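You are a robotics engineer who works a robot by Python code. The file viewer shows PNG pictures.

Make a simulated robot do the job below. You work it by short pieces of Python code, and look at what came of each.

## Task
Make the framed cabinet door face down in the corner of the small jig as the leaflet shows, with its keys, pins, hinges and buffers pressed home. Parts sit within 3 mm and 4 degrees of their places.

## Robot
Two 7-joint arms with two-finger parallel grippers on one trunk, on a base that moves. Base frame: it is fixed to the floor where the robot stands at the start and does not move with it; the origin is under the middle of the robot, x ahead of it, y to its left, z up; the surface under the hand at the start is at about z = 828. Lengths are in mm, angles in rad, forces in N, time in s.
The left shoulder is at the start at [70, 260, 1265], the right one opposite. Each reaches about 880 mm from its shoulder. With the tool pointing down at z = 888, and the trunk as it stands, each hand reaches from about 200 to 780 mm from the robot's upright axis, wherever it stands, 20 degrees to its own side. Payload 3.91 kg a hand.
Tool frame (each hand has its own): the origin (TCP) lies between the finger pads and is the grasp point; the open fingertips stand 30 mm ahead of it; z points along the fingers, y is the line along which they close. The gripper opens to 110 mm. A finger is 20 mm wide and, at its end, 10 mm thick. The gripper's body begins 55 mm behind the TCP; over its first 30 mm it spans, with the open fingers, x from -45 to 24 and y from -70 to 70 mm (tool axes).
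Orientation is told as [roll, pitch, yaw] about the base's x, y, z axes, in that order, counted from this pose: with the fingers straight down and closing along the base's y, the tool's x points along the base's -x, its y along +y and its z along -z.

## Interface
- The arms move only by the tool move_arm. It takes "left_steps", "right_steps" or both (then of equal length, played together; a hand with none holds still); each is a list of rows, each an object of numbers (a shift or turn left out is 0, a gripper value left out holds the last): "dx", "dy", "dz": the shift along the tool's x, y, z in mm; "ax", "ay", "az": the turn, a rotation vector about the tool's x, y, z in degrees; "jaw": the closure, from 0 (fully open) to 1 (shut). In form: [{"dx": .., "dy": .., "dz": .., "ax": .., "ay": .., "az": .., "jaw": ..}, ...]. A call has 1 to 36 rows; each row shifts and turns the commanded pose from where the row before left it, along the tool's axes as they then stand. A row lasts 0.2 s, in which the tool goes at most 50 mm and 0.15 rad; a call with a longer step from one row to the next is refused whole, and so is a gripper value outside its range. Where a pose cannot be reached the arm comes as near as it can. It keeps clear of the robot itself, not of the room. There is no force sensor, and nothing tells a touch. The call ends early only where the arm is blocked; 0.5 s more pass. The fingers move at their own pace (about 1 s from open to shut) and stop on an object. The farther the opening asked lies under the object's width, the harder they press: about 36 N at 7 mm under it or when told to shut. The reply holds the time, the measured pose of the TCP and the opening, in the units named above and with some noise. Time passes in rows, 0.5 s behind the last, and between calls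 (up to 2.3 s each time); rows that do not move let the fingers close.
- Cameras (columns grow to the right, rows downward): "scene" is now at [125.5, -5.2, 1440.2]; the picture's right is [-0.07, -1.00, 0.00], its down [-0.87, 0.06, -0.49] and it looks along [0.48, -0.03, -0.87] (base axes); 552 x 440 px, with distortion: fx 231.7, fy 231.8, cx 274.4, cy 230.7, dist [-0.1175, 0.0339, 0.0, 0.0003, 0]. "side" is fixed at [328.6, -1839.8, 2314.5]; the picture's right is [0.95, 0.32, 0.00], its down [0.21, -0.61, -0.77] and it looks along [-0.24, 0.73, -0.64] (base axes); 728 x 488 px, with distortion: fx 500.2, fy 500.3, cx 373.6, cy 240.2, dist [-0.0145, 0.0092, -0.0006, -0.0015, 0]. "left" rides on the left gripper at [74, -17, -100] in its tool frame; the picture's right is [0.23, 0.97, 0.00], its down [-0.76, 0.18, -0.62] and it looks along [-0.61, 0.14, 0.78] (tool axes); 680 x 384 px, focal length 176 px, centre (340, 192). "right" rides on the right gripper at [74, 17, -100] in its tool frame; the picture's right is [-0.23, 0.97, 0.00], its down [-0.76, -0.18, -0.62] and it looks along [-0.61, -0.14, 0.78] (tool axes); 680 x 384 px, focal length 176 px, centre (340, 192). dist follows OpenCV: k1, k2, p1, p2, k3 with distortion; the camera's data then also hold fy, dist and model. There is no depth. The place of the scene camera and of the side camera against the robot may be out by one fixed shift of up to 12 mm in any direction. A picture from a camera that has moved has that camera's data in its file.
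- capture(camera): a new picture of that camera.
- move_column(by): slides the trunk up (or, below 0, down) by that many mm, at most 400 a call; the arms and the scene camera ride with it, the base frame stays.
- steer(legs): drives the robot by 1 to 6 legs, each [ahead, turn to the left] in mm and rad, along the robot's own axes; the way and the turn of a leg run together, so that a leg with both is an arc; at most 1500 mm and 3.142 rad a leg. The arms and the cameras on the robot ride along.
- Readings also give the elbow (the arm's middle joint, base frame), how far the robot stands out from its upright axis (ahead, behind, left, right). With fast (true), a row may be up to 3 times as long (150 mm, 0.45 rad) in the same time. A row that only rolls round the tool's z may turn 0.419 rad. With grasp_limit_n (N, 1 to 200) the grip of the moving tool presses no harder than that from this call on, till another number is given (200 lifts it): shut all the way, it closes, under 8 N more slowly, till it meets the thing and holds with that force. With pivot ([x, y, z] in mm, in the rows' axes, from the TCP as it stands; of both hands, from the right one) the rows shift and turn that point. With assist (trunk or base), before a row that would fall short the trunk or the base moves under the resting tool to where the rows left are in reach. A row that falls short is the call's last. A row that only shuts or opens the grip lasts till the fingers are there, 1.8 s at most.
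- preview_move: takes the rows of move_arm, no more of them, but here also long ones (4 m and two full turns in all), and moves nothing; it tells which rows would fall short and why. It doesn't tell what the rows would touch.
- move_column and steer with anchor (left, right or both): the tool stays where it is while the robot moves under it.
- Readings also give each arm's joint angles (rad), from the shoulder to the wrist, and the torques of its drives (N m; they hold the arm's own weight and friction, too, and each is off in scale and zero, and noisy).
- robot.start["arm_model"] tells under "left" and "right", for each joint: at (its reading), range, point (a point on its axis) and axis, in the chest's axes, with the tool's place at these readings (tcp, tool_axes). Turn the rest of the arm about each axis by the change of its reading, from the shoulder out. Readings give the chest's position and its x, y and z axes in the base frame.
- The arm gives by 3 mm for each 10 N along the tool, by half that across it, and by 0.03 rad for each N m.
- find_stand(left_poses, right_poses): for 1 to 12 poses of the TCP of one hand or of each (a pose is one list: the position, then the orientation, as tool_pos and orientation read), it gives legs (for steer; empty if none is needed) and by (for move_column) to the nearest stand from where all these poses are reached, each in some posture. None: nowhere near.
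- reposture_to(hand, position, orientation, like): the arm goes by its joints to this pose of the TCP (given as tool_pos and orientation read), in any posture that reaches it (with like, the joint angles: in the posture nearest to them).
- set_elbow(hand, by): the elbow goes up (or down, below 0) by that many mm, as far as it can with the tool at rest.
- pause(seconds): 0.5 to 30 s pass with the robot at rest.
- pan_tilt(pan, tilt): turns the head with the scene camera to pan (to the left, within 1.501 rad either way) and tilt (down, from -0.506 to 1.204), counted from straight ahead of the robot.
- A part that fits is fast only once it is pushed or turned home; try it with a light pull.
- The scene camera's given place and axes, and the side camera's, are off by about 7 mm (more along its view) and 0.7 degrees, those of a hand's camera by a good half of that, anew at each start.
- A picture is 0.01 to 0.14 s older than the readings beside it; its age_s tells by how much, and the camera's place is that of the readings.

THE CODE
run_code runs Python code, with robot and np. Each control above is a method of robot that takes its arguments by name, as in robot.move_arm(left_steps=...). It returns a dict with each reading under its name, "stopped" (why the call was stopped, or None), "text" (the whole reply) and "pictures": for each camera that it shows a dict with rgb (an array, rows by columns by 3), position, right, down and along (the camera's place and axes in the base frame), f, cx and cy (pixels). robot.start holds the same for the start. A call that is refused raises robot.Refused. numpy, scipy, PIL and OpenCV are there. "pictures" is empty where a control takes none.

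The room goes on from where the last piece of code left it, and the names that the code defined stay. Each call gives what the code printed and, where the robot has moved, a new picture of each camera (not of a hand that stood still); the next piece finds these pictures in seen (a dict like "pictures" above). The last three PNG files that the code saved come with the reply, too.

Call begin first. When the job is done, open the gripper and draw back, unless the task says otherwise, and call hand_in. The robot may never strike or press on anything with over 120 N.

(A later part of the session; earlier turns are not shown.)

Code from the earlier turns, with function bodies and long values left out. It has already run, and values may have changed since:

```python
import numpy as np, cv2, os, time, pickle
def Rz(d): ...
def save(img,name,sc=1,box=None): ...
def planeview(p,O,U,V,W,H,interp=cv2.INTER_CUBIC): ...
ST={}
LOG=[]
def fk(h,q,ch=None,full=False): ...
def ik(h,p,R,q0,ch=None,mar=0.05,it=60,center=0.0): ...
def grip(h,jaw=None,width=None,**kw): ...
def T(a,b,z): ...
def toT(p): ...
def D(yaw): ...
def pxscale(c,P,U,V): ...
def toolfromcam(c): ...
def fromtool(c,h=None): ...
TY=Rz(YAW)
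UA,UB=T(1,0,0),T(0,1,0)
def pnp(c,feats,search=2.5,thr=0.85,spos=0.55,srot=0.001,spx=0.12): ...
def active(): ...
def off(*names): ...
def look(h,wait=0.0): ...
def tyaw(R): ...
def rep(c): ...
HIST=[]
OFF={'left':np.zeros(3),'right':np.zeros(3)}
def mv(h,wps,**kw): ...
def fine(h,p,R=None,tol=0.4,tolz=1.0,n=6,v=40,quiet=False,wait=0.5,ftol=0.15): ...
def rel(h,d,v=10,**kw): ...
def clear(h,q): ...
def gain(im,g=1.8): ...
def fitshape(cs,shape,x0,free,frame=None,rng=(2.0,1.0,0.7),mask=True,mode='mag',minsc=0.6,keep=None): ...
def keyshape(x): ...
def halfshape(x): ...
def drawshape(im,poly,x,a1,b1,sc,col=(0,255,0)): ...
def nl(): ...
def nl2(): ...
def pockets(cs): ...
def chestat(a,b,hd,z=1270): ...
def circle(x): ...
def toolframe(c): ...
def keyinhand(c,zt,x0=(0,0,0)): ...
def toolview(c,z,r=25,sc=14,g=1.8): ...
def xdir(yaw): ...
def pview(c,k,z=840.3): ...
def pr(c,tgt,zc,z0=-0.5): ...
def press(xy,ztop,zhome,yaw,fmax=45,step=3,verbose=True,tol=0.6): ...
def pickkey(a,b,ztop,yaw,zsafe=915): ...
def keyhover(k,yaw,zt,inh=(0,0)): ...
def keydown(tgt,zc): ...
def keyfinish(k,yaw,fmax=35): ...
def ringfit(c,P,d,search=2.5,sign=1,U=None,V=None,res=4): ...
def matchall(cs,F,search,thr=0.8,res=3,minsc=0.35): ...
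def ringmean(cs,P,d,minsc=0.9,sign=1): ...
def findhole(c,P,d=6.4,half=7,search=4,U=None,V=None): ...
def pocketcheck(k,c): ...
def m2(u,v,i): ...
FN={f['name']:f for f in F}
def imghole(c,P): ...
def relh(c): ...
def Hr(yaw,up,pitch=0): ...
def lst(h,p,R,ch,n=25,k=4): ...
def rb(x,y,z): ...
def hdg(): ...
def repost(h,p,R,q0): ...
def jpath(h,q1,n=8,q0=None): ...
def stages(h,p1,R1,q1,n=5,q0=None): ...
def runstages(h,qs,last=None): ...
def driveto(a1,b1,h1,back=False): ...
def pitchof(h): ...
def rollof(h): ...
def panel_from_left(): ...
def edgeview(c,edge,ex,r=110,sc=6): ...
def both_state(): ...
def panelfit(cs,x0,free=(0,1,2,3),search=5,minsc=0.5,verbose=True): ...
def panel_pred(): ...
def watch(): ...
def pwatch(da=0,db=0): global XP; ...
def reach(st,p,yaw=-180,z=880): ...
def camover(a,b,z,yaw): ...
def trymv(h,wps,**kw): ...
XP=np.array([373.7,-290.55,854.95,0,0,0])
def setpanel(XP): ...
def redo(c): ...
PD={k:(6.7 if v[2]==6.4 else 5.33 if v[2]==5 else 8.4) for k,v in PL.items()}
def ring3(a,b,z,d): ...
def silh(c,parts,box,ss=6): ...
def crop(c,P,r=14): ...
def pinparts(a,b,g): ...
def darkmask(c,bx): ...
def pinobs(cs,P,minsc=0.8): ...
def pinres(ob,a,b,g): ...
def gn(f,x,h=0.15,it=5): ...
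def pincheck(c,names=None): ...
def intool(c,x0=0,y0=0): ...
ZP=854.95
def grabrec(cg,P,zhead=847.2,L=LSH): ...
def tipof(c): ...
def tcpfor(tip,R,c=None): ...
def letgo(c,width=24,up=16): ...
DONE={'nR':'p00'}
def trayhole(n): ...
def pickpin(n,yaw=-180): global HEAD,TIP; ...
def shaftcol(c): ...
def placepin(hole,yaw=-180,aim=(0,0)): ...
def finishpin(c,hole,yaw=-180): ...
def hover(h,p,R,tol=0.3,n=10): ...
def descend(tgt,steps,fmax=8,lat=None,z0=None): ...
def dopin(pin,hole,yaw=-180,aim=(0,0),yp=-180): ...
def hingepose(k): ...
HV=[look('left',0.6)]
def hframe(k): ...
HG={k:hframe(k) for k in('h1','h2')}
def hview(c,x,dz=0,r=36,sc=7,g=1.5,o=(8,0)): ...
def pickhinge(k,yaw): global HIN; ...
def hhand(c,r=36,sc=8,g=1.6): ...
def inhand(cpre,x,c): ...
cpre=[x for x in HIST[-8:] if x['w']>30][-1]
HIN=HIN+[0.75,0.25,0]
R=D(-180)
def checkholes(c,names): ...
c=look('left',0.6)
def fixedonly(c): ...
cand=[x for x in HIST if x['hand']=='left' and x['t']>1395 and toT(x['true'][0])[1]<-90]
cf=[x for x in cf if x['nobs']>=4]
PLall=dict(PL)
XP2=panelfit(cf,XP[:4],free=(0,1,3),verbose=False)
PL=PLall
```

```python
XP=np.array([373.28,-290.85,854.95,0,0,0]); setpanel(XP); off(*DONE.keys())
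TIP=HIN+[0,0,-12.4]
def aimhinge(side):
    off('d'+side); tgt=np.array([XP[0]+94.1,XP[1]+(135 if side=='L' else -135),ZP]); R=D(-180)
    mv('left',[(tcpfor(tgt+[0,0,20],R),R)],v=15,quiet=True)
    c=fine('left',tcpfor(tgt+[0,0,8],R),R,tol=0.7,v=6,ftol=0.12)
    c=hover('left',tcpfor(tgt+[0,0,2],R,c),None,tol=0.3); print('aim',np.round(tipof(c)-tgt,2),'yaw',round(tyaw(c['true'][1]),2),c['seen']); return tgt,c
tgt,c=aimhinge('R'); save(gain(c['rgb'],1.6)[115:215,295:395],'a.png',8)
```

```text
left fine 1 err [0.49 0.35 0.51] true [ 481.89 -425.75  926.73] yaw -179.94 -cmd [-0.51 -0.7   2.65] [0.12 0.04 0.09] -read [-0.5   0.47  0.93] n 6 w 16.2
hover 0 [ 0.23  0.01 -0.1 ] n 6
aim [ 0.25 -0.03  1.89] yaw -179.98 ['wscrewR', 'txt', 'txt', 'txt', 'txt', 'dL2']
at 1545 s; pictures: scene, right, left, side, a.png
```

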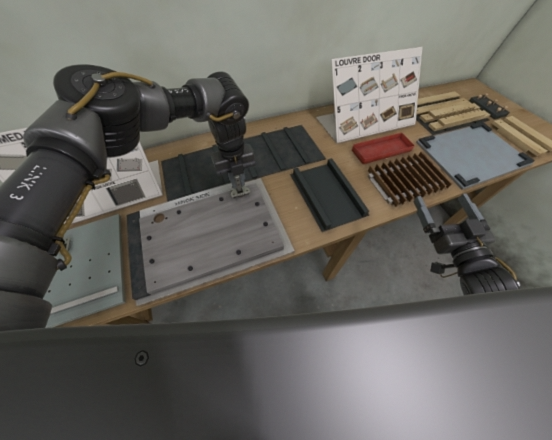

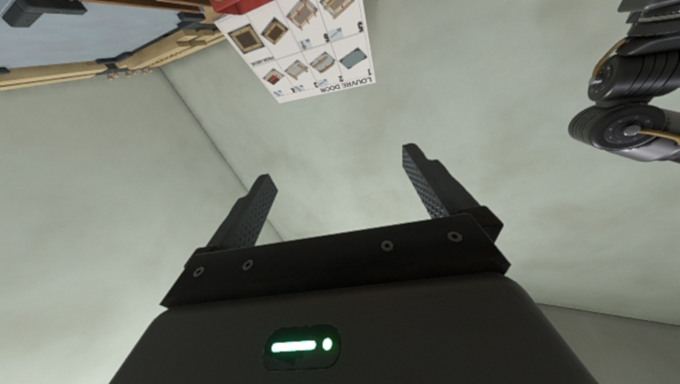

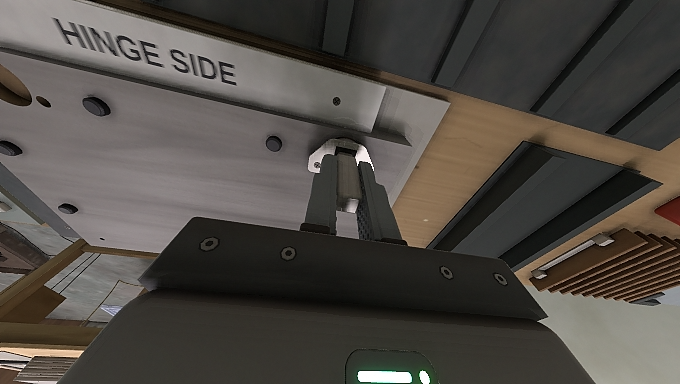

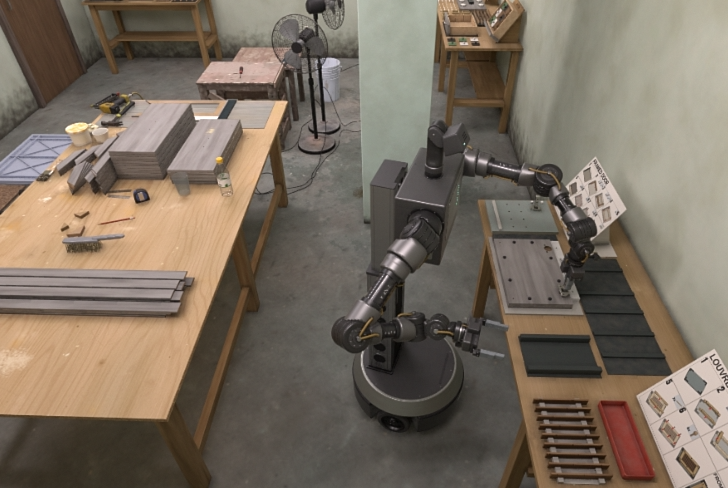

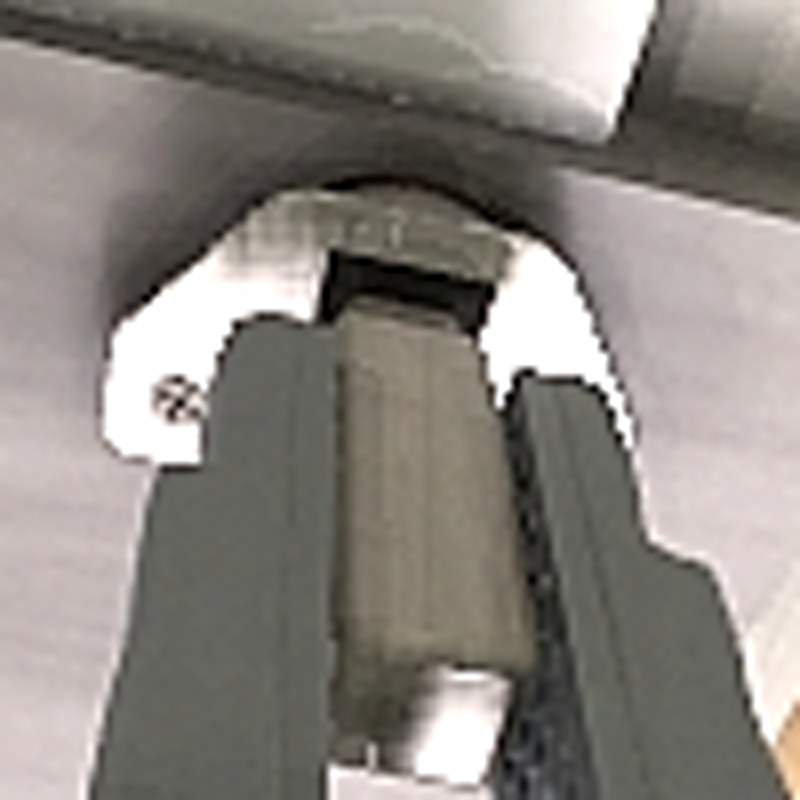

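```python
c,ok=descend(tgt,[1.5,1.5,1.5,1.5],fmax=10); print(ok)
if ok:
    for i in range(10):
        c,ok=descend(tgt,[1.5],fmax=26)
        if not ok: break
print(ok,rep(c)); print(inhand(HV[2],HG['h2'],c)); save(gain(c['rgb'],1.3)[115:215,295:395],'a.png',8)
```

```text
(-0.5 -0.0 | 0.1 mm -2 N) (0.2 -0.4 | 0.4 mm 2 N) (0.1 0.0 | 2.2 mm 1 N) (0.2 -0.2 | 3.7 mm 1 N) True
(0.1 0.0 | 5.2 mm 1 N) (0.1 -0.1 | 7.1 mm 0 N) (0.2 -0.1 | 8.1 mm 2 N) (0.3 -0.1 | 9.5 mm 2 N) (0.3 0.2 | 10.6 mm 3 N) (0.3 0.2 | 10.6 mm 8 N) (0.3 0.2 | 10.6 mm 13 N) (0.3 0.1 | 10.4 mm 19 N) (0.2 0.1 | 10.4 mm 24 N) (0.2 0.1 | 10.5 mm 29 N) False true [ 481.63 -425.97  907.77] yaw -180.00 -cmd [-0.33 -0.46 11.21] [-0.01 -0.03  0.03] -read [0.18 0.27 0.27] n 6 w 16.2
[(0, 22.5, np.float64(0.0), np.float64(0.125), 0.79), (22, 8, np.float64(0.125), np.float64(-0.25), 0.9), (22, -8, np.float64(0.375), np.float64(2.0), 0.73), (22, 0, np.float64(0.25), np.float64(0.25), 0.79)]
at 1561 s; pictures: scene, right, left, side, a.png
```

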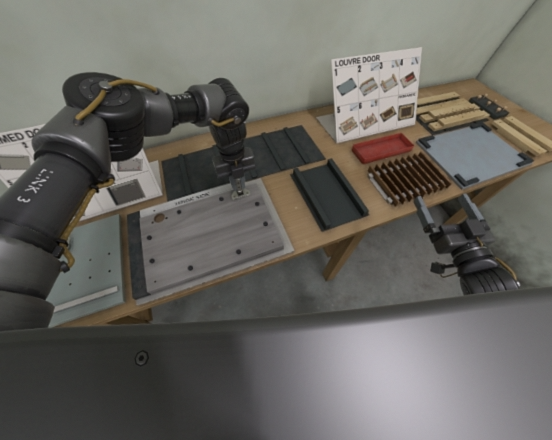

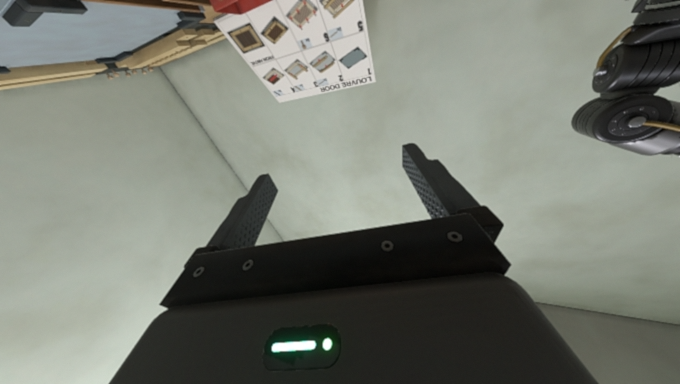

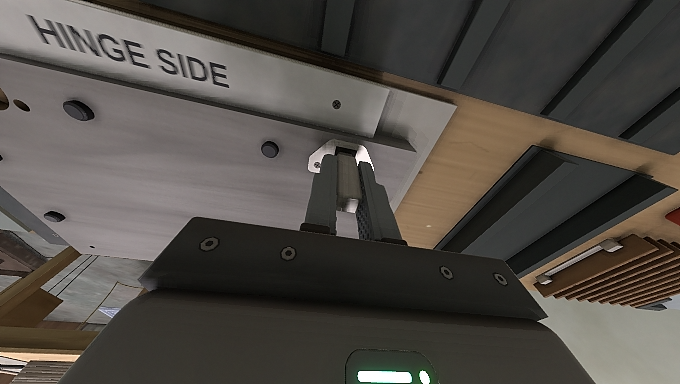

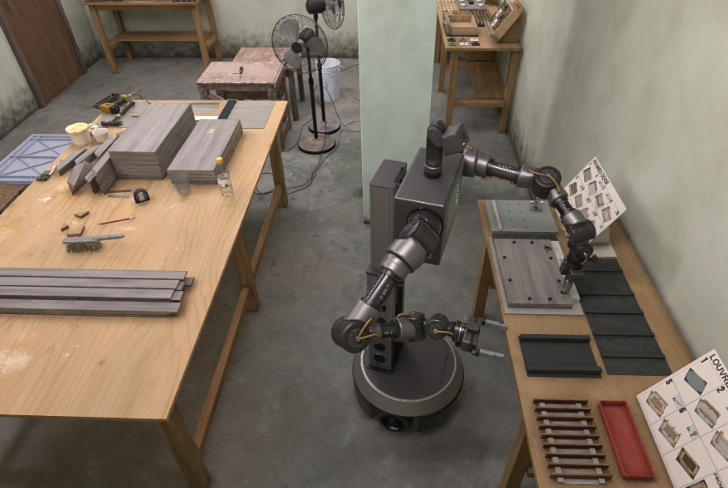

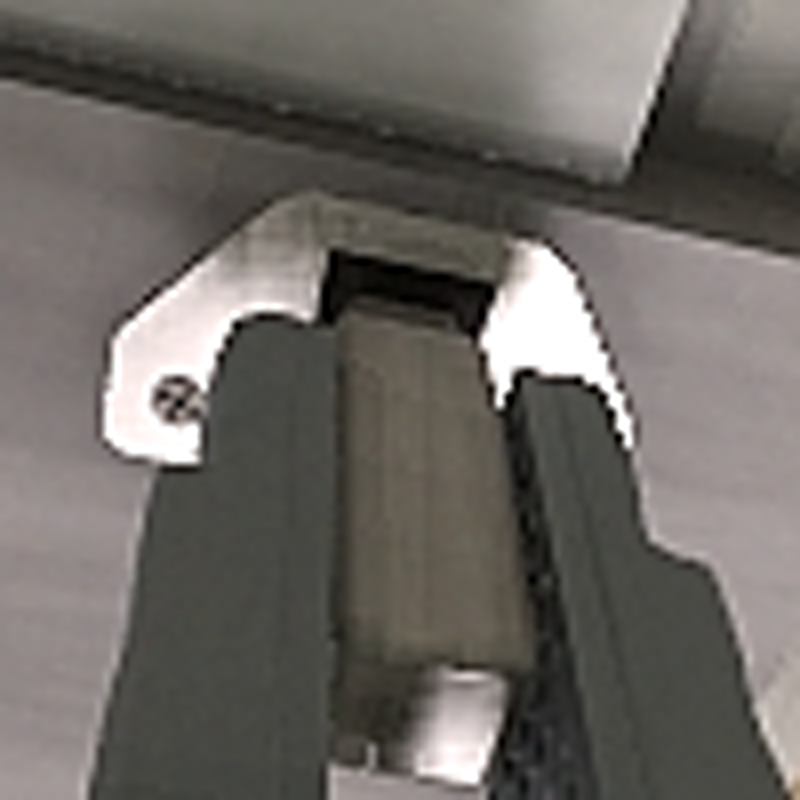

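```python
c,ok=descend(tgt,[2,2,2],fmax=46); print(); print(inhand(HV[2],HG['h2'],c)[:2])
e=c['true'][0][2]-c['cmd'][0][2]-OFF['left'][2]
c,ok=descend(tgt,[-(e-3),-2,-1,-0.7,-0.7,-0.7],fmax=99); print(); print(inhand(HV[2],HG['h2'],c)[:2])
```

```text
(0.3 0.1 | 10.4 mm 36 N) (0.2 0.1 | 10.7 mm 41 N) (0.3 0.0 | 10.5 mm 49 N) 
[(0, 22.5, np.float64(0.0), np.float64(0.125), 0.79), (22, 8, np.float64(0.125), np.float64(-0.25), 0.89)]
(0.2 -0.0 | 10.4 mm 10 N) (0.2 -0.0 | 10.4 mm 3 N) (0.2 -0.0 | 10.4 mm 0 N) (0.4 0.0 | 10.4 mm -2 N) (0.4 0.0 | 10.4 mm -5 N) (0.4 0.0 | 10.4 mm -7 N) 
[(0, 22.5, np.float64(0.0), np.float64(0.125), 0.79), (22, 8, np.float64(0.125), np.float64(-0.25), 0.89)]
at 1572 s; pictures: scene, right, side
```

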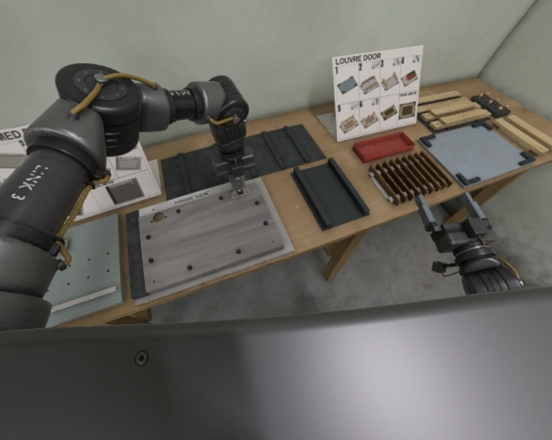

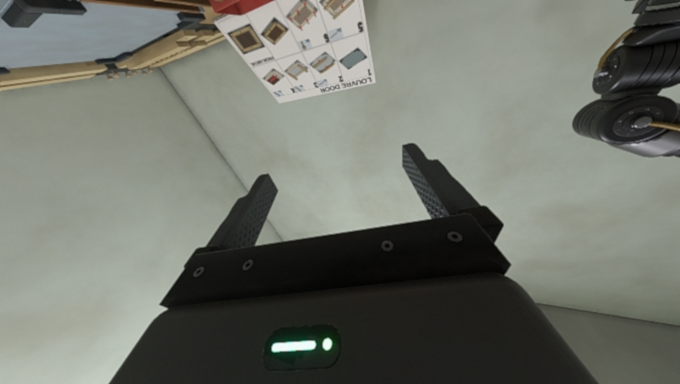

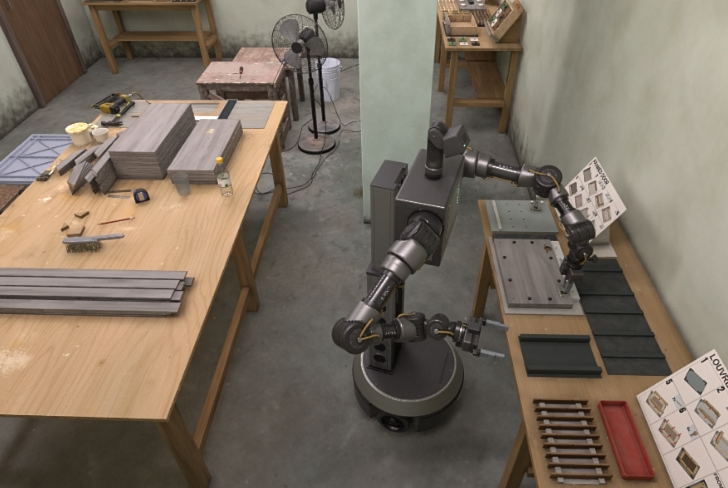

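```python
rel('left',(0,0,-2.1),v=2,check=False); grip('left',width=44,quiet=True); rel('left',(0,0,65),v=10)
c1=look('left',0.5)
mv('left',[((380,-400,975),D(-180)),((370,-340,905),D(-180))],v=25,quiet=True); c2=look('left',0.5); print(rep(c2))
xR=np.array([XP[0]+94.1,XP[1]-135,856.9,0])
save(np.hstack([hview(c1,xR,0,40,7,1.2),hview(c2,xR,0,40,7,1.2)]),'a.png')
save(gain(c2['rgb'],1.4),'b.png',5,box=(400,20,640,180))
```

```text
true [ 371.59 -340.01  908.4 ] yaw 179.96 -cmd [ 1.31 -0.71  5.95] [ 0.11 -0.   -0.04] -read [-0.  0.  0.] n 0 w 44.3
at 1578 s; pictures: scene, right, left, side, a.png, b.png
```

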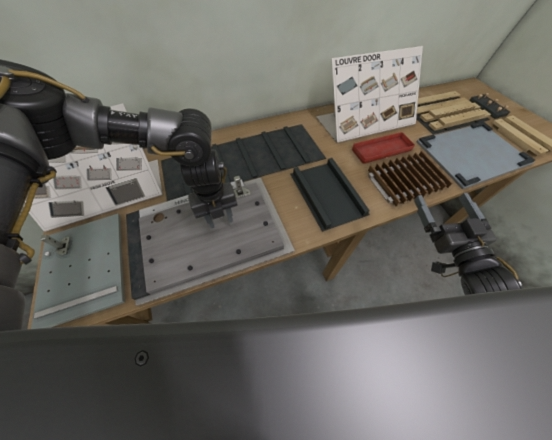

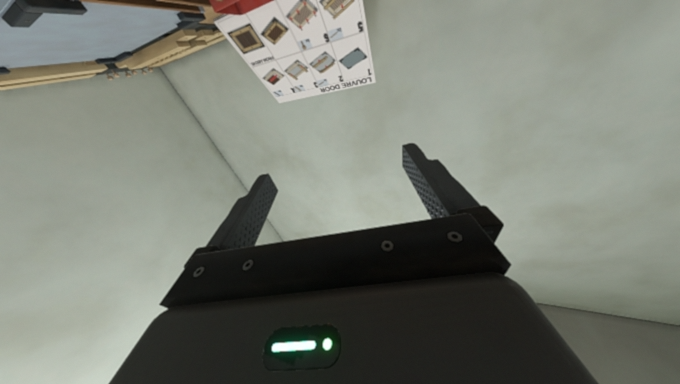

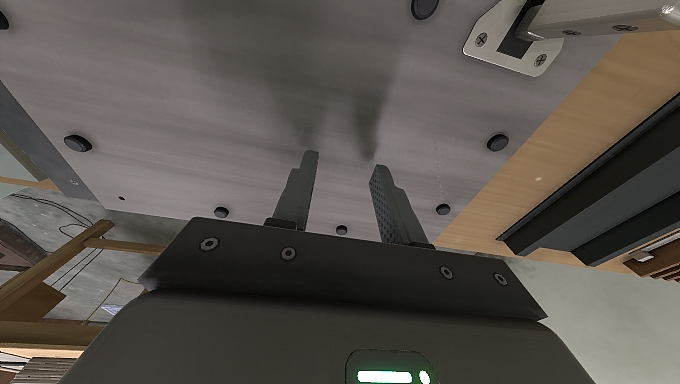

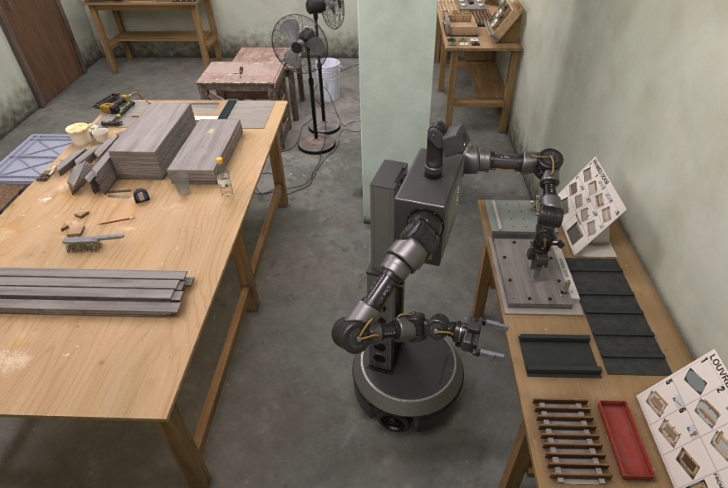

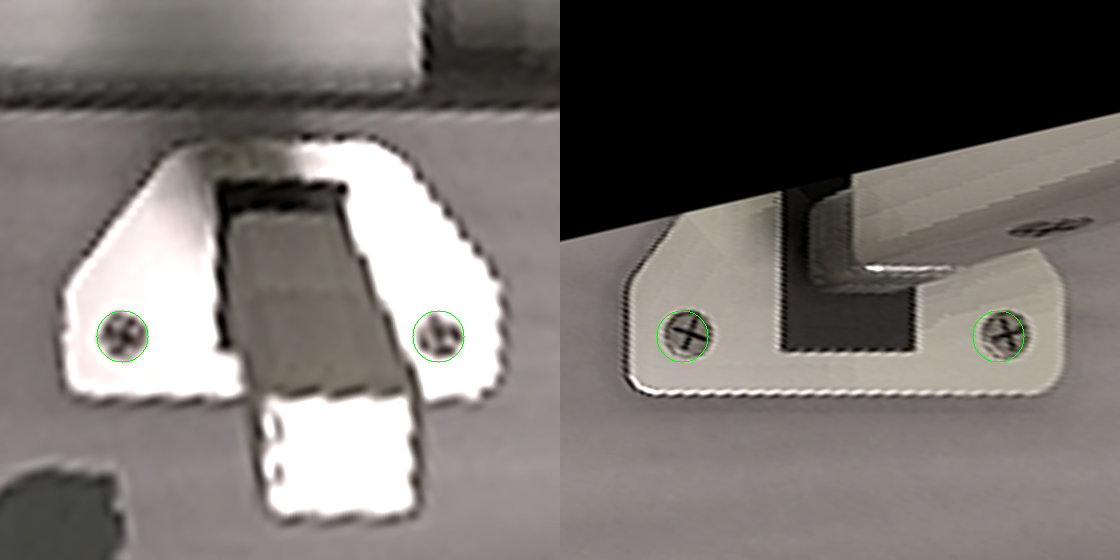

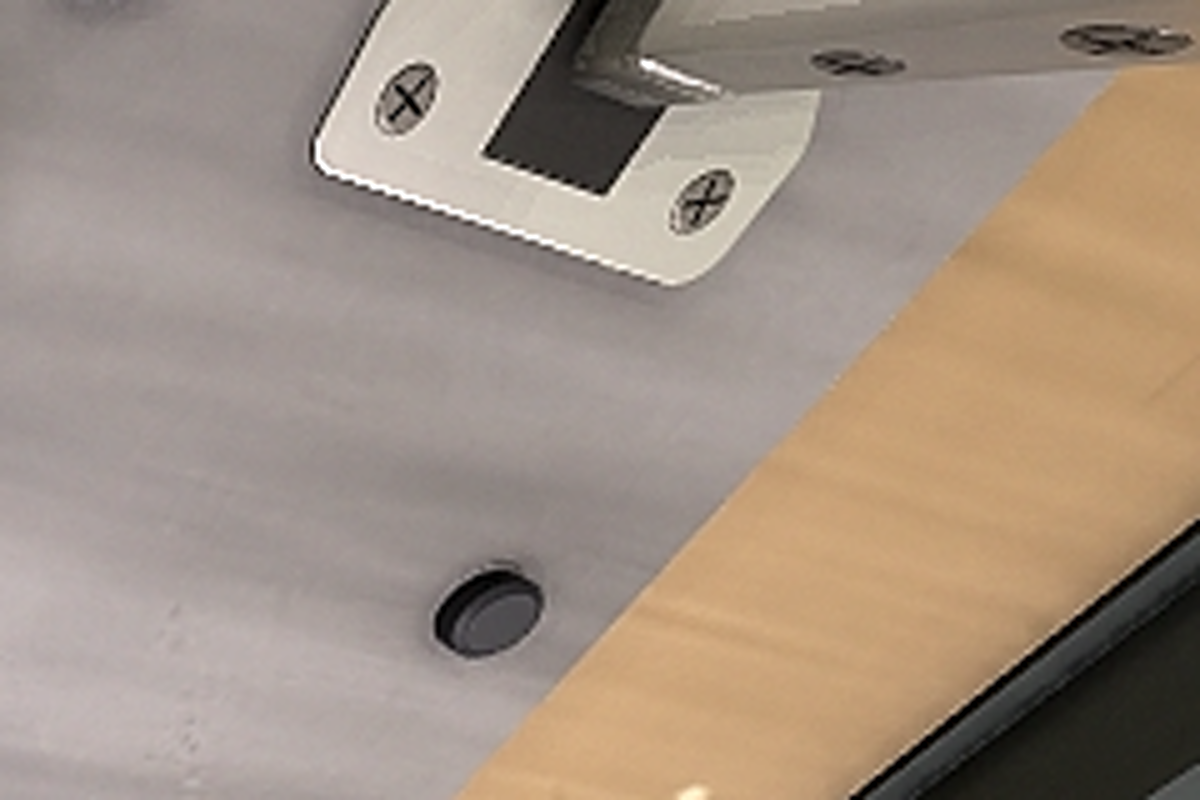

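```python
for h,cm,st in LOG[-34:]:
    print(st['clock'],np.round(toT(cm[0]),1),'err',np.round(toT(np.array(st['left_tool_pos'])-cm[0]),1),'chest',st['chest position'][2],'tq',st['left_joint torques'][:4])
```

```text
1532.2 [487.8  53.7 927.5] err [ 1.  -2.5  2.6] chest 1263.6 tq [15.87, -5.27, 8.35, -1.27]
1538.4 [ 410.1 -422.9  937.5] err [-1.2 -1.   2.6] chest 1265.9 tq [22.1, -1.56, 8.88, -1.11]
1539.9 [ 440.1 -422.9  937.5] err [-0.6 -1.3  2.3] chest 1265.1 tq [22.67, -1.33, 8.09, -1.82]
1541.4 [ 481.5 -424.   935.7] err [-1.2 -2.3  1.6] chest 1265.1 tq [24.25, -1.6, 7.27, -2.16]
1542.2 [ 481.5 -424.   923.7] err [-0.9 -3.4  3.5] chest 1265.1 tq [23.75, -2.21, 6.81, -2.52]
1543.7 [ 482.4 -425.1  924.1] err [-0.2 -1.1  1.3] chest 1265.1 tq [23.8, -0.99, 7.14, -2.62]
1544.9 [ 482.  -425.5  917.6] err [-0.9 -0.5  3.1] chest 1265.1 tq [23.75, -2.06, 6.95, -2.54]
1546.0 [ 482.  -425.5  916.1] err [ 0.4 -2.1  1.2] chest 1265.1 tq [24.23, -2.18, 7.16, -2.26]
1547.3 [ 482.  -425.5  914.6] err [ 0.  -2.5  2.9] chest 1265.1 tq [24.38, -1.61, 7.31, -2.32]
1548.5 [ 482.  -425.5  913.1] err [-0.3 -1.   3.4] chest 1265.1 tq [23.74, -2.44, 7.73, -1.78]
1549.7 [ 482.  -425.5  911.6] err [-0.2 -2.   3.2] chest 1265.1 tq [23.47, -2.65, 7.67, -2.38]
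1550.8 [ 482.  -425.5  910.1] err [ 0.2 -2.   2.2] chest 1265.1 tq [24.13, -2.17, 6.87, -2.45]
1551.9 [ 482.  -425.5  908.6] err [-1.1 -1.4  1.9] chest 1265.1 tq [23.93, -2.26, 7.13, -2.41]
1553.0 [ 482.  -425.5  907.1] err [-0.3 -1.   3.4] chest 1265.1 tq [24.18, -2.63, 7.06, -2.05]
1554.2 [ 482.  -425.5  905.6] err [ 0.  -0.7  3.2] chest 1265.1 tq [24.1, -2.15, 7.15, -2.2]
1555.4 [ 482.  -425.5  904.1] err [-0.4 -0.8  3.4] chest 1265.1 tq [24.25, -2.19, 7.44, -2.22]
1556.3 [ 482.  -425.5  902.6] err [-0.4 -0.8  4.9] chest 1265.2 tq [22.6, -2.74, 6.78, -2.23]
1557.4 [ 482.  -425.5  901.1] err [-0.4 -0.8  6.4] chest 1265.2 tq [20.08, -3.03, 5.22, -2.53]
1558.6 [ 482.  -425.5  899.6] err [-0.5 -0.7  7.9] chest 1265.2 tq [18.2, -3.36, 5.68, -0.86]
1559.7 [ 482.  -425.5  898.1] err [-0.4 -0.8  9.4] chest 1266.1 tq [16.67, -1.66, 4.92, -1.68]
1560.7 [ 482.  -425.5  896.6] err [-0.4 -0.8 10.9] chest 1266.1 tq [16.07, -2.68, 3.81, -1.86]
1561.8 [ 482.  -425.5  894.6] err [-0.4 -0.9 12.9] chest 1266.5 tq [13.48, -3.43, 3.84, -0.85]
1562.9 [ 482.  -425.5  892.6] err [-0.4 -0.9 14.9] chest 1265.1 tq [13.06, -3.4, 3.36, -1.65]
1563.8 [ 482.  -425.5  890.6] err [-0.4 -0.9 16.8] chest 1265.2 tq [10.69, -3.04, 3.02, -0.8]
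1566.8 [ 482.  -425.5  902.2] err [-0.5 -1.   5.3] chest 1259.2 tq [22.14, -2.66, 6.11, -2.65]
1567.9 [ 482.  -425.5  904.2] err [-0.5 -1.   3.3] chest 1259.2 tq [25.4, -1.51, 7.5, -2.25]
1568.8 [ 482.  -425.5  905.2] err [-0.5 -1.   2.3] chest 1259.3 tq [27.09, -1.27, 8.45, -3.61]
1569.7 [ 482.  -425.5  905.9] err [-0.3 -0.9  1.6] chest 1261.4 tq [29.22, -0.63, 8.38, -3.75]
1570.5 [ 482.  -425.5  906.6] err [-0.3 -0.9  0.9] chest 1261.4 tq [28.98, -0.64, 7.58, -4.03]
1571.3 [ 482.  -425.5  907.3] err [-0.3 -0.9  0.2] chest 1261.4 tq [30.24, -1.34, 8.55, -4.06]
1572.3 [ 482.  -425.5  905.2] err [-0.3 -0.9  2.3] chest 1261.5 tq [27.47, -1.63, 8.06, -4.42]
1573.1 [ 482.  -425.5  905.2] err [ 0.9 -0.8  3.2] chest 1261.5 tq [23.89, -1.78, 6.9, -2.65]
1575.0 [ 482.  -425.5  970.2] err [-0.5 -1.8  4.2] chest 1261.4 tq [23.79, -1.34, 7.1, -3.41]
1577.8 [ 370.3 -339.3  902.5] err [ 1.1 -0.7  5.7] chest 1262.7 tq [20.55, -1.76, 8.46, -0.52]
at 1578 s; pictures: none, as the robot has not moved
```

```python
def Jz(st,h='left'):
    q=np.array(st[h+'_joint angles']); ch=(np.array(st['chest position'],float),np.array(st['chest axes'],float).T); p,R,pts_,axs=fk(h,q,ch,True); return np.cross(axs,p-pts_)/1000
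L_=LOG[-34:]; ref=np.mean([l[2]['left_joint torques'] for l in L_[7:15]],0); J=Jz(L_[14][2]); print(np.round(J[:,2],2))
for h,cm,st in L_[14:]:
    d=np.array(st['left_joint torques'])-ref; print(st['clock'],np.round(d,1),'F',np.round(-np.linalg.lstsq(J,d,rcond=None)[0],0))
```

```text
[ 0.54  0.    0.18 -0.07 -0.    0.   -0.  ]
1554.2 [ 0.1  0.1 -0.1  0.   0.1 -0.1 -0. ] F [-0. -0.  0.]
1555.4 [ 0.2  0.1  0.2  0.   0.5 -0.1  0. ] F [-1.  1.  0.]
1556.3 [-1.4 -0.5 -0.5  0.   0.3 -0.  -0. ] F [-1.  1.  3.]
1557.4 [-3.9 -0.8 -2.  -0.3  0.5 -0.  -0. ] F [-3.  1.  9.]
1558.6 [-5.8 -1.1 -1.6  1.4 -0.2  0.4 -0. ] F [2. 1. 9.]
1559.7 [-7.3  0.6 -2.3  0.6  0.3 -0.1 -0. ] F [-2. -0. 14.]
1560.7 [-8.  -0.4 -3.4  0.4  0.2 -0.2 -0. ] F [-2.  0. 16.]
1561.8 [-10.5  -1.2  -3.4   1.4   0.6  -0.   -0. ] F [-1.  2. 21.]
1562.9 [-11.   -1.1  -3.9   0.6   0.8  -0.2  -0. ] F [-4.  2. 23.]
1563.8 [-13.3  -0.8  -4.2   1.4   0.9  -0.   -0.1] F [-3.  2. 26.]
1566.8 [-1.9 -0.4 -1.1 -0.4  0.1  0.1 -0. ] F [-2.  0.  5.]
1567.9 [ 1.4  0.8  0.2 -0.  -0.1 -0.   0.1] F [ 0. -1. -3.]
1568.8 [ 3.1  1.   1.2 -1.4  0.1 -0.1  0. ] F [-2. -1. -5.]
1569.7 [ 5.2  1.6  1.1 -1.5 -0.2 -0.3 -0. ] F [-2. -2. -9.]
1570.5 [ 5.   1.6  0.3 -1.8 -0.2 -0.4 -0.1] F [-3. -2. -7.]
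1571.3 [ 6.2  0.9  1.3 -1.8 -0.  -0.5  0.1] F [ -3.  -1. -10.]
1572.3 [ 3.4  0.6  0.8 -2.2  0.3 -0.4  0. ] F [-5.  0. -4.]
1573.1 [-0.1  0.5 -0.4 -0.4 -0.3 -0.  -0. ] F [-0. -1.  0.]
1575.0 [-0.2  0.9 -0.2 -1.2 -0.2  0.1  0. ] F [-2. -1.  1.]
1577.8 [-3.5  0.5  1.2  1.7 -0.2  0.1  0. ] F [3. 0. 3.]
at 1578 s; pictures: none, as the robot has not moved
```

```python
mv('left',[((370,-330,980),None),((420,-60,985),D(-150)),((470,140,985),D(-95.2))],v=30,jaw=1-40/110,quiet=True)
x=HG['h1']; P=np.r_[x[:2]+(Rz(x[3])@[14.3,0,0])[:2],955]
for z in(955,900):
    q,e=ik('left',T(P[0],P[1],z),D(-95.2),ST['left_joint angles']); print(np.round(q,2),round(e,2),clear('left',q))
c=fine('left',P,D(-95.19),tol=0.8,v=15); HV1=c
save(np.hstack([hview(c,HG['h1'],0,36,8),hview(c,HG['h1'],63,18,16,o=(14,0))]),'a.png')
```

```text
[ 1.85  1.21 -2.2   1.31 -1.24  0.19  0.3 ] 0.0 {'leaf': 106, 'wall': 268, 'elbow': array([ 266.,  194., 1290.])}
[ 1.7   1.17 -2.22  1.27 -1.07  0.2   0.32] 0.0 {'leaf': 78, 'wall': 268, 'elbow': array([ 277.,  185., 1268.])}
left fine 5 err [ 0.31 -0.1   0.43] true [491.88 165.37 955.43] yaw -95.35 -cmd [ 0.56 -2.35  4.25] [-0.21  0.16 -0.15] -read [-0.25  0.58  0.93] n 21 w 40.2
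at 1590 s; pictures: scene, right, left, side, a.png
```

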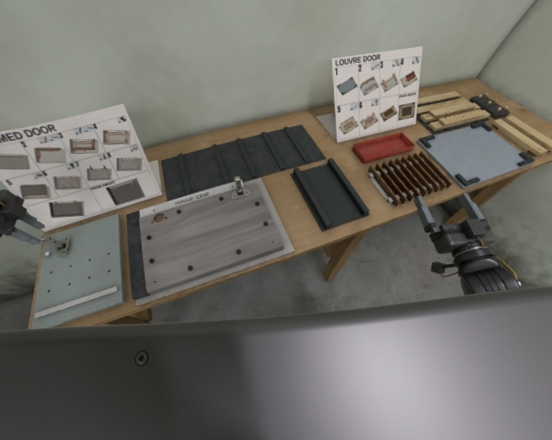

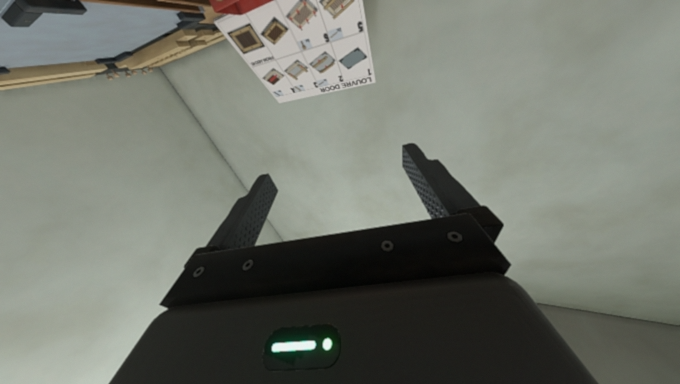

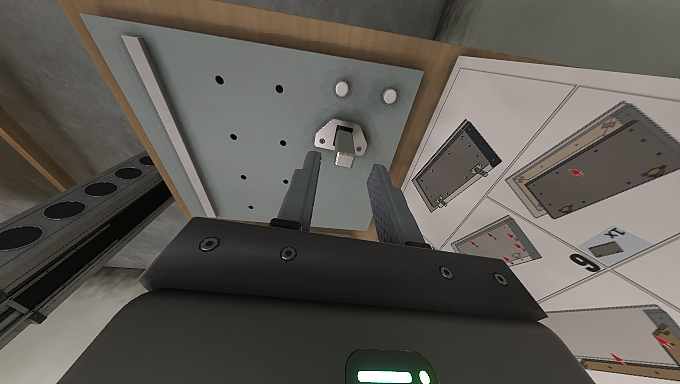

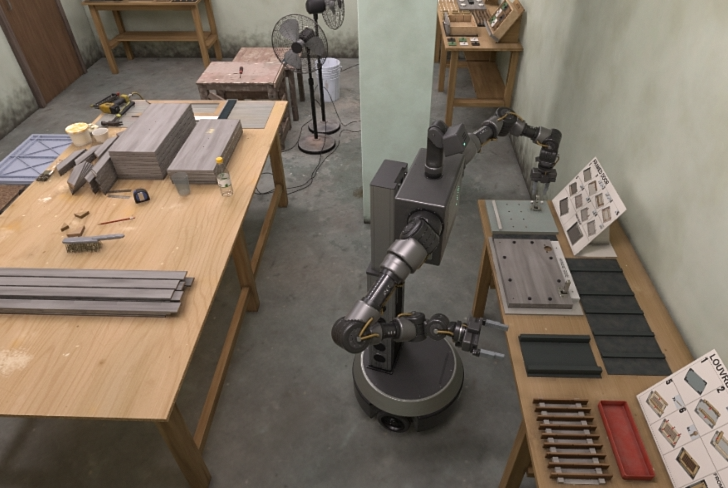

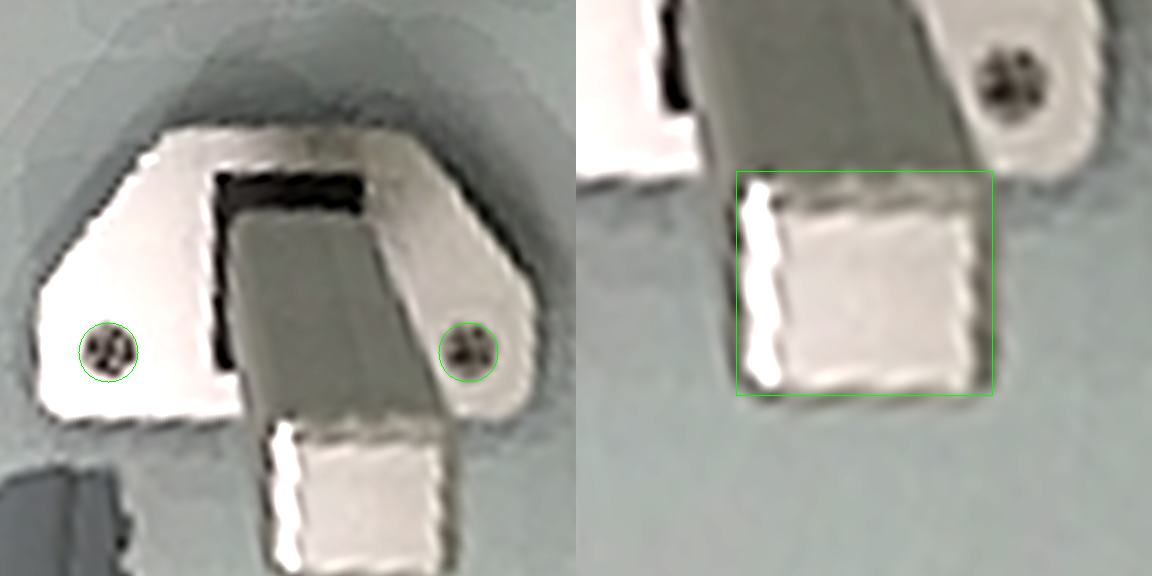

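```python
cg,c=pickhinge('h1',HG['h1'][3]-180)
cpre=[x for x in HIST[-8:] if x['w']>30][-1]
for o in inhand(cpre,HG['h1'],c): print(o)
for o in inhand(HV1,HG['h1'],c): print(o)
save(np.hstack([hhand(cg,g=1.2),hhand(c,g=1.2)]),'a.png')
```

```text
hover 0 [ 0.23 -0.12 -0.04] n 12
true [491.8  165.35 899.96] yaw -94.89 -cmd [ 0.72 -2.34  4.63] [-0.16  0.22  0.01] -read [ 0.36  0.45 -0.24] n 12 w 40.2
true [491.92 165.35 899.79] yaw -94.88 -cmd [ 0.84 -2.33  4.46] [-0.13  0.24  0.02] -read [ 0.39  0.49 -0.21] n 13 w 16.0
screw mid in tool [-14.08   0.23 -51.03] yaw diff -0.31
(0, 22.5, np.float64(0.0), np.float64(1.125), 0.16)
(22, 8, np.float64(0.0), np.float64(0.0), 0.93)
(22, -8, np.float64(0.0), np.float64(0.0), 0.98)
(22, 0, np.float64(0.0), np.float64(0.125), 0.95)
(0, 22.5, np.float64(-0.125), np.float64(0.375), 0.89)
(22, 8, np.float64(0.0), np.float64(0.0), 0.95)
(22, -8, np.float64(0.0), np.float64(-0.125), 0.97)
(22, 0, np.float64(0.0), np.float64(0.125), 0.95)
at 1604 s; pictures: scene, right, left, side, a.png
```

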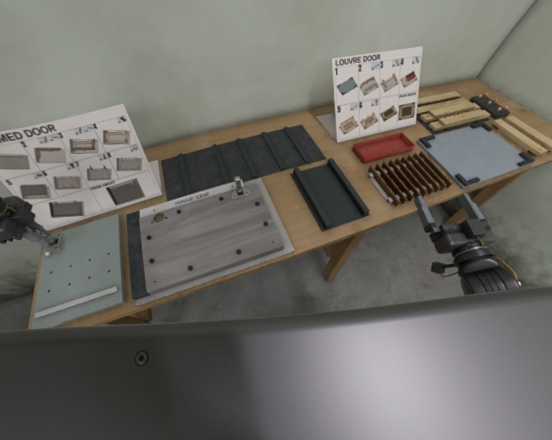

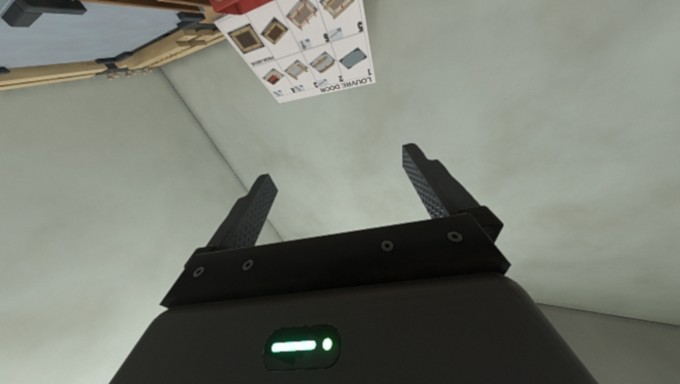

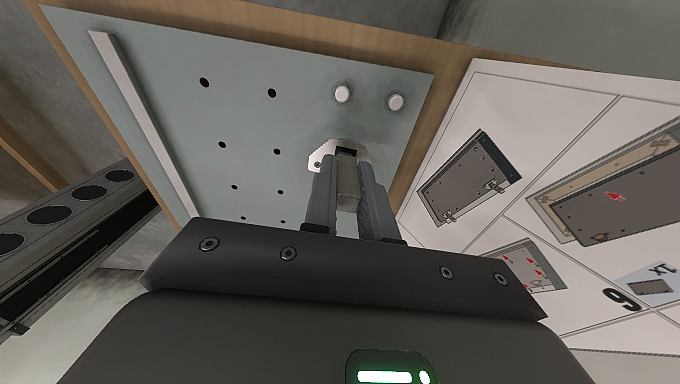

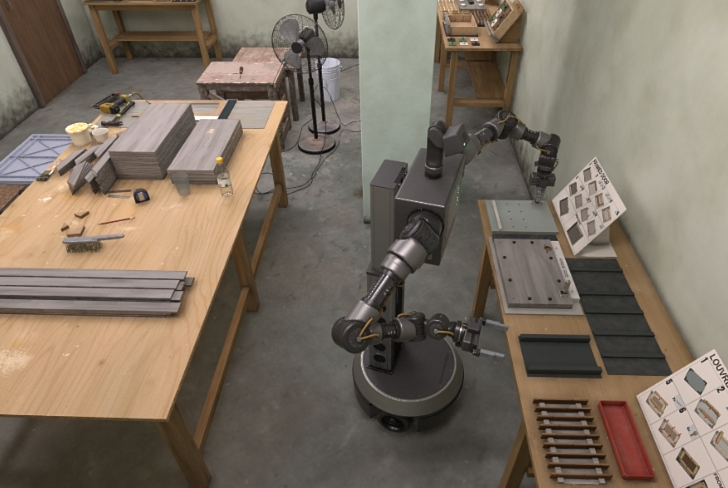

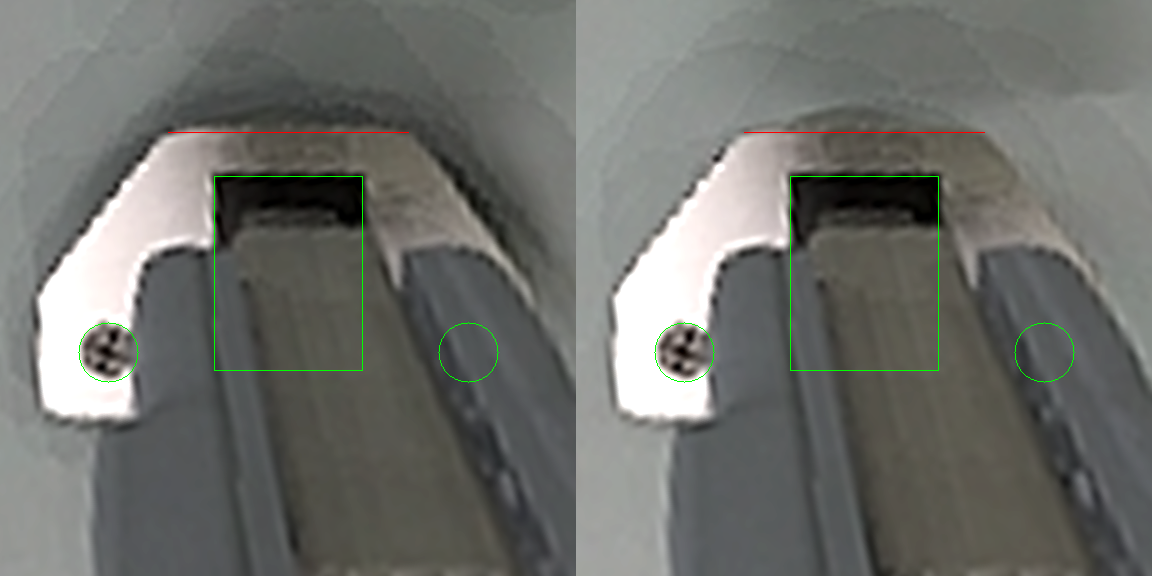

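```python
HIN=HIN+[0,0.12,0]; TIP=HIN+[0,0,-12.4]
q,e=ik('left',T(481.5,-155.9,906),D(-180),ST['left_joint angles']); print(np.round(q,2),round(e,2),clear('left',q))
mv('left',[((480,150,965),None),((440,0,965),D(-140)),((440,-156,945),D(-180))],v=25,quiet=True)
c=look('left',0.6); print(rep(c),c['seen']); checkholes(c,['dL1','dL2'])
tgt,c=aimhinge('L'); print(inhand(HV1,HG['h1'],c)); save(gain(c['rgb'],1.4)[115:215,295:395],'a.png',8)
```

```text
[ 1.69  0.66 -2.16  1.65 -1.05  0.06 -0.31] 0.0 {'leaf': 84, 'wall': 251, 'elbow': array([ 379.,   23., 1286.])}
true [ 438.18 -155.91  944.46] yaw 179.99 -cmd [-1.11 -2.25  4.09] [ 0.06 -0.25 -0.01] -read [-0.28  1.02  0.06] n 17 w 16.0 ['bscrewfar', 'wscrewL', 'knot', 'wscrewR', 'txt', 'txt', 'txt', 'txt', 'dL1', 'dL2', 'tp00', 'tp01', 'tp02', 'tp03', 'tp10', 'tp11', 'tp12']
dL1 (array([ 0.12, -0.52]), np.float32(0.92)) 15
dL2 (array([ 0.1 , -0.56]), np.float32(0.95)) 15
left fine 1 err [-0.36  0.58  0.07] true [ 481.1  -155.39  926.44] yaw 180.00 -cmd [-0.05 -1.34  4.08] [ 0.11  0.06 -0.02] -read [-0.3  -0.22 -0.46] n 15 w 16.0
hover 3 [-0.07  0.02  0.43] n 15
aim [-0.07  0.03  2.43] yaw 179.99 ['bscrewfar', 'wscrewL', 'knot', 'wscrewR', 'txt', 'txt', 'txt', 'txt', 'tp00', 'tp01', 'tp02', 'tp03', 'tp10', 'tp11', 'tp12']
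[(0, 22.5, np.float64(-0.125), np.float64(0.375), 0.86), (22, 8, np.float64(-0.125), np.float64(0.0), 0.97), (22, -8, np.float64(0.0), np.float64(-0.125), 0.84), (22, 0, np.float64(-0.25), np.float64(2.0), 0.59)]
at 1616 s; pictures: scene, right, left, side, a.png
```

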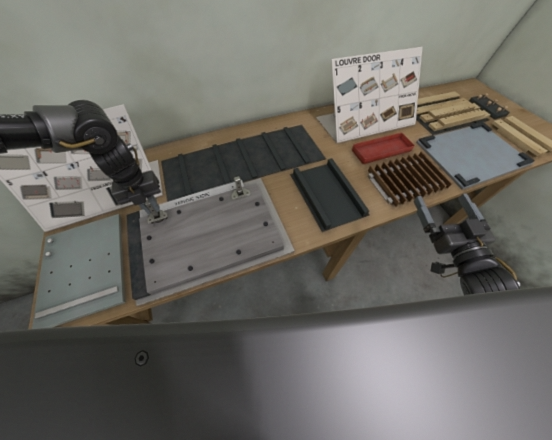

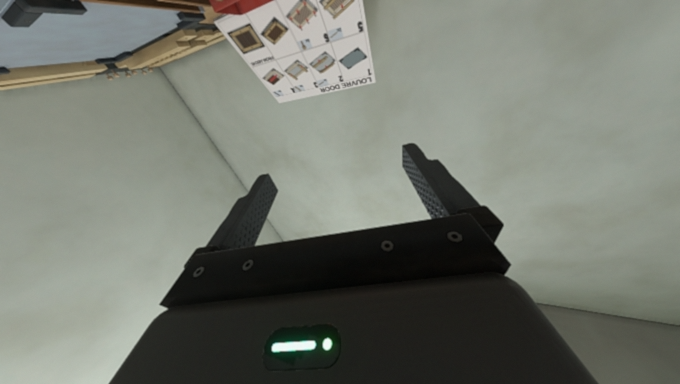

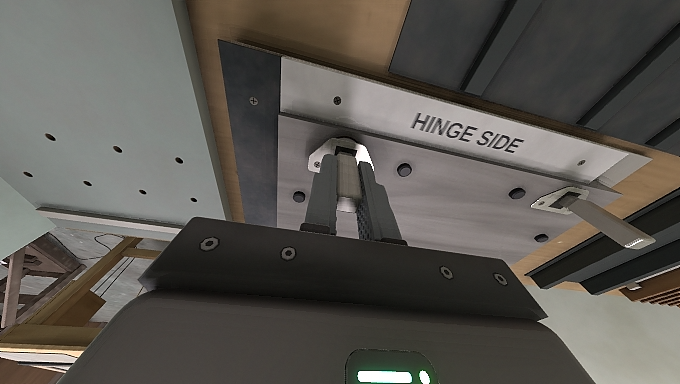

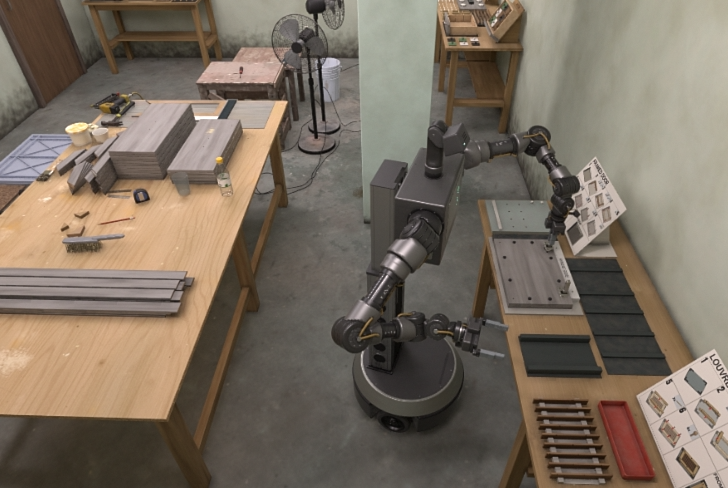

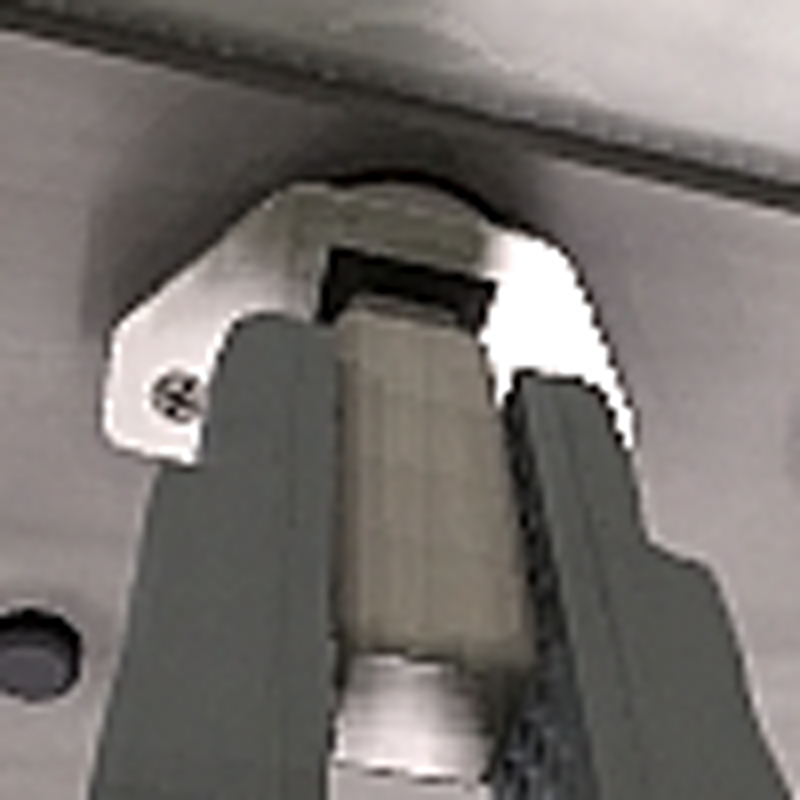

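```python
XP=np.array([373.39,-291.39,854.95,0,0,0]); setpanel(XP); off(*DONE.keys()); off('dR','dL')
tgt=np.array([XP[0]+94.1,XP[1]+135,ZP])
c=hover('left',tcpfor(tgt+[0,0,1.6],R,c),None,tol=0.3); print('aim',np.round(tipof(c)-tgt,2))
c,ok=descend(tgt,[1.5,1.5,1.5,1.5],fmax=10); print(ok)
n0=len(LOG)
if ok:
    for i in range(16):
        c,ok=descend(tgt,[1.5 if i<5 else 2.5],fmax=48)
        if not ok: break
    print(); print([l[2]['left_joint torques'][0] for l in LOG[n0:]],np.round(Jz(ST)[:,2],2))
print(ok,rep(c)); print(inhand(HV1,HG['h1'],c)[:2]); save(gain(c['rgb'],1.3)[115:215,295:395],'a.png',8)
```

```text
hover 6 [-0.32 -0.38 -0.47] n 14
aim [-0.3  -0.39  1.13]
(0.2 0.5 | 0.3 mm -1 N) (0.3 0.3 | 1.5 mm -0 N) (0.2 0.2 | 3.1 mm -1 N) (0.2 0.1 | 4.5 mm -0 N) True
(0.2 -0.0 | 6.4 mm -2 N) (0.2 -0.1 | 7.8 mm -1 N) (0.2 -0.1 | 8.1 mm 3 N) (0.2 -0.1 | 9.6 mm 3 N) (-0.0 0.1 | 10.6 mm 4 N) (-0.0 0.1 | 10.6 mm 13 N) (-0.0 0.0 | 10.6 mm 21 N) (-0.0 0.0 | 10.6 mm 29 N) (0.0 -0.0 | 10.6 mm 38 N) (0.2 -0.1 | 10.8 mm 46 N) (0.6 -0.1 | 11.6 mm 51 N) 
[20.21, 20.36, 19.6, 20.32, 18.89, 16.36, 14.38, 11.31, 9.26, 7.51, 6.35] [ 0.47 -0.01  0.24 -0.03  0.   -0.   -0.  ]
False true [ 481.74 -156.64  906.83] yaw 179.95 -cmd [-0.28 -2.31 20.08] [-0.02 -0.38 -0.07] -read [0.21 0.86 0.23] n 8 w 16.0
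[(0, 22.5, np.float64(-1.25), np.float64(0.375), 0.85), (22, 8, np.float64(-1.0), np.float64(-0.125), 0.97)]
at 1641 s; pictures: scene, right, left, side, a.png
```

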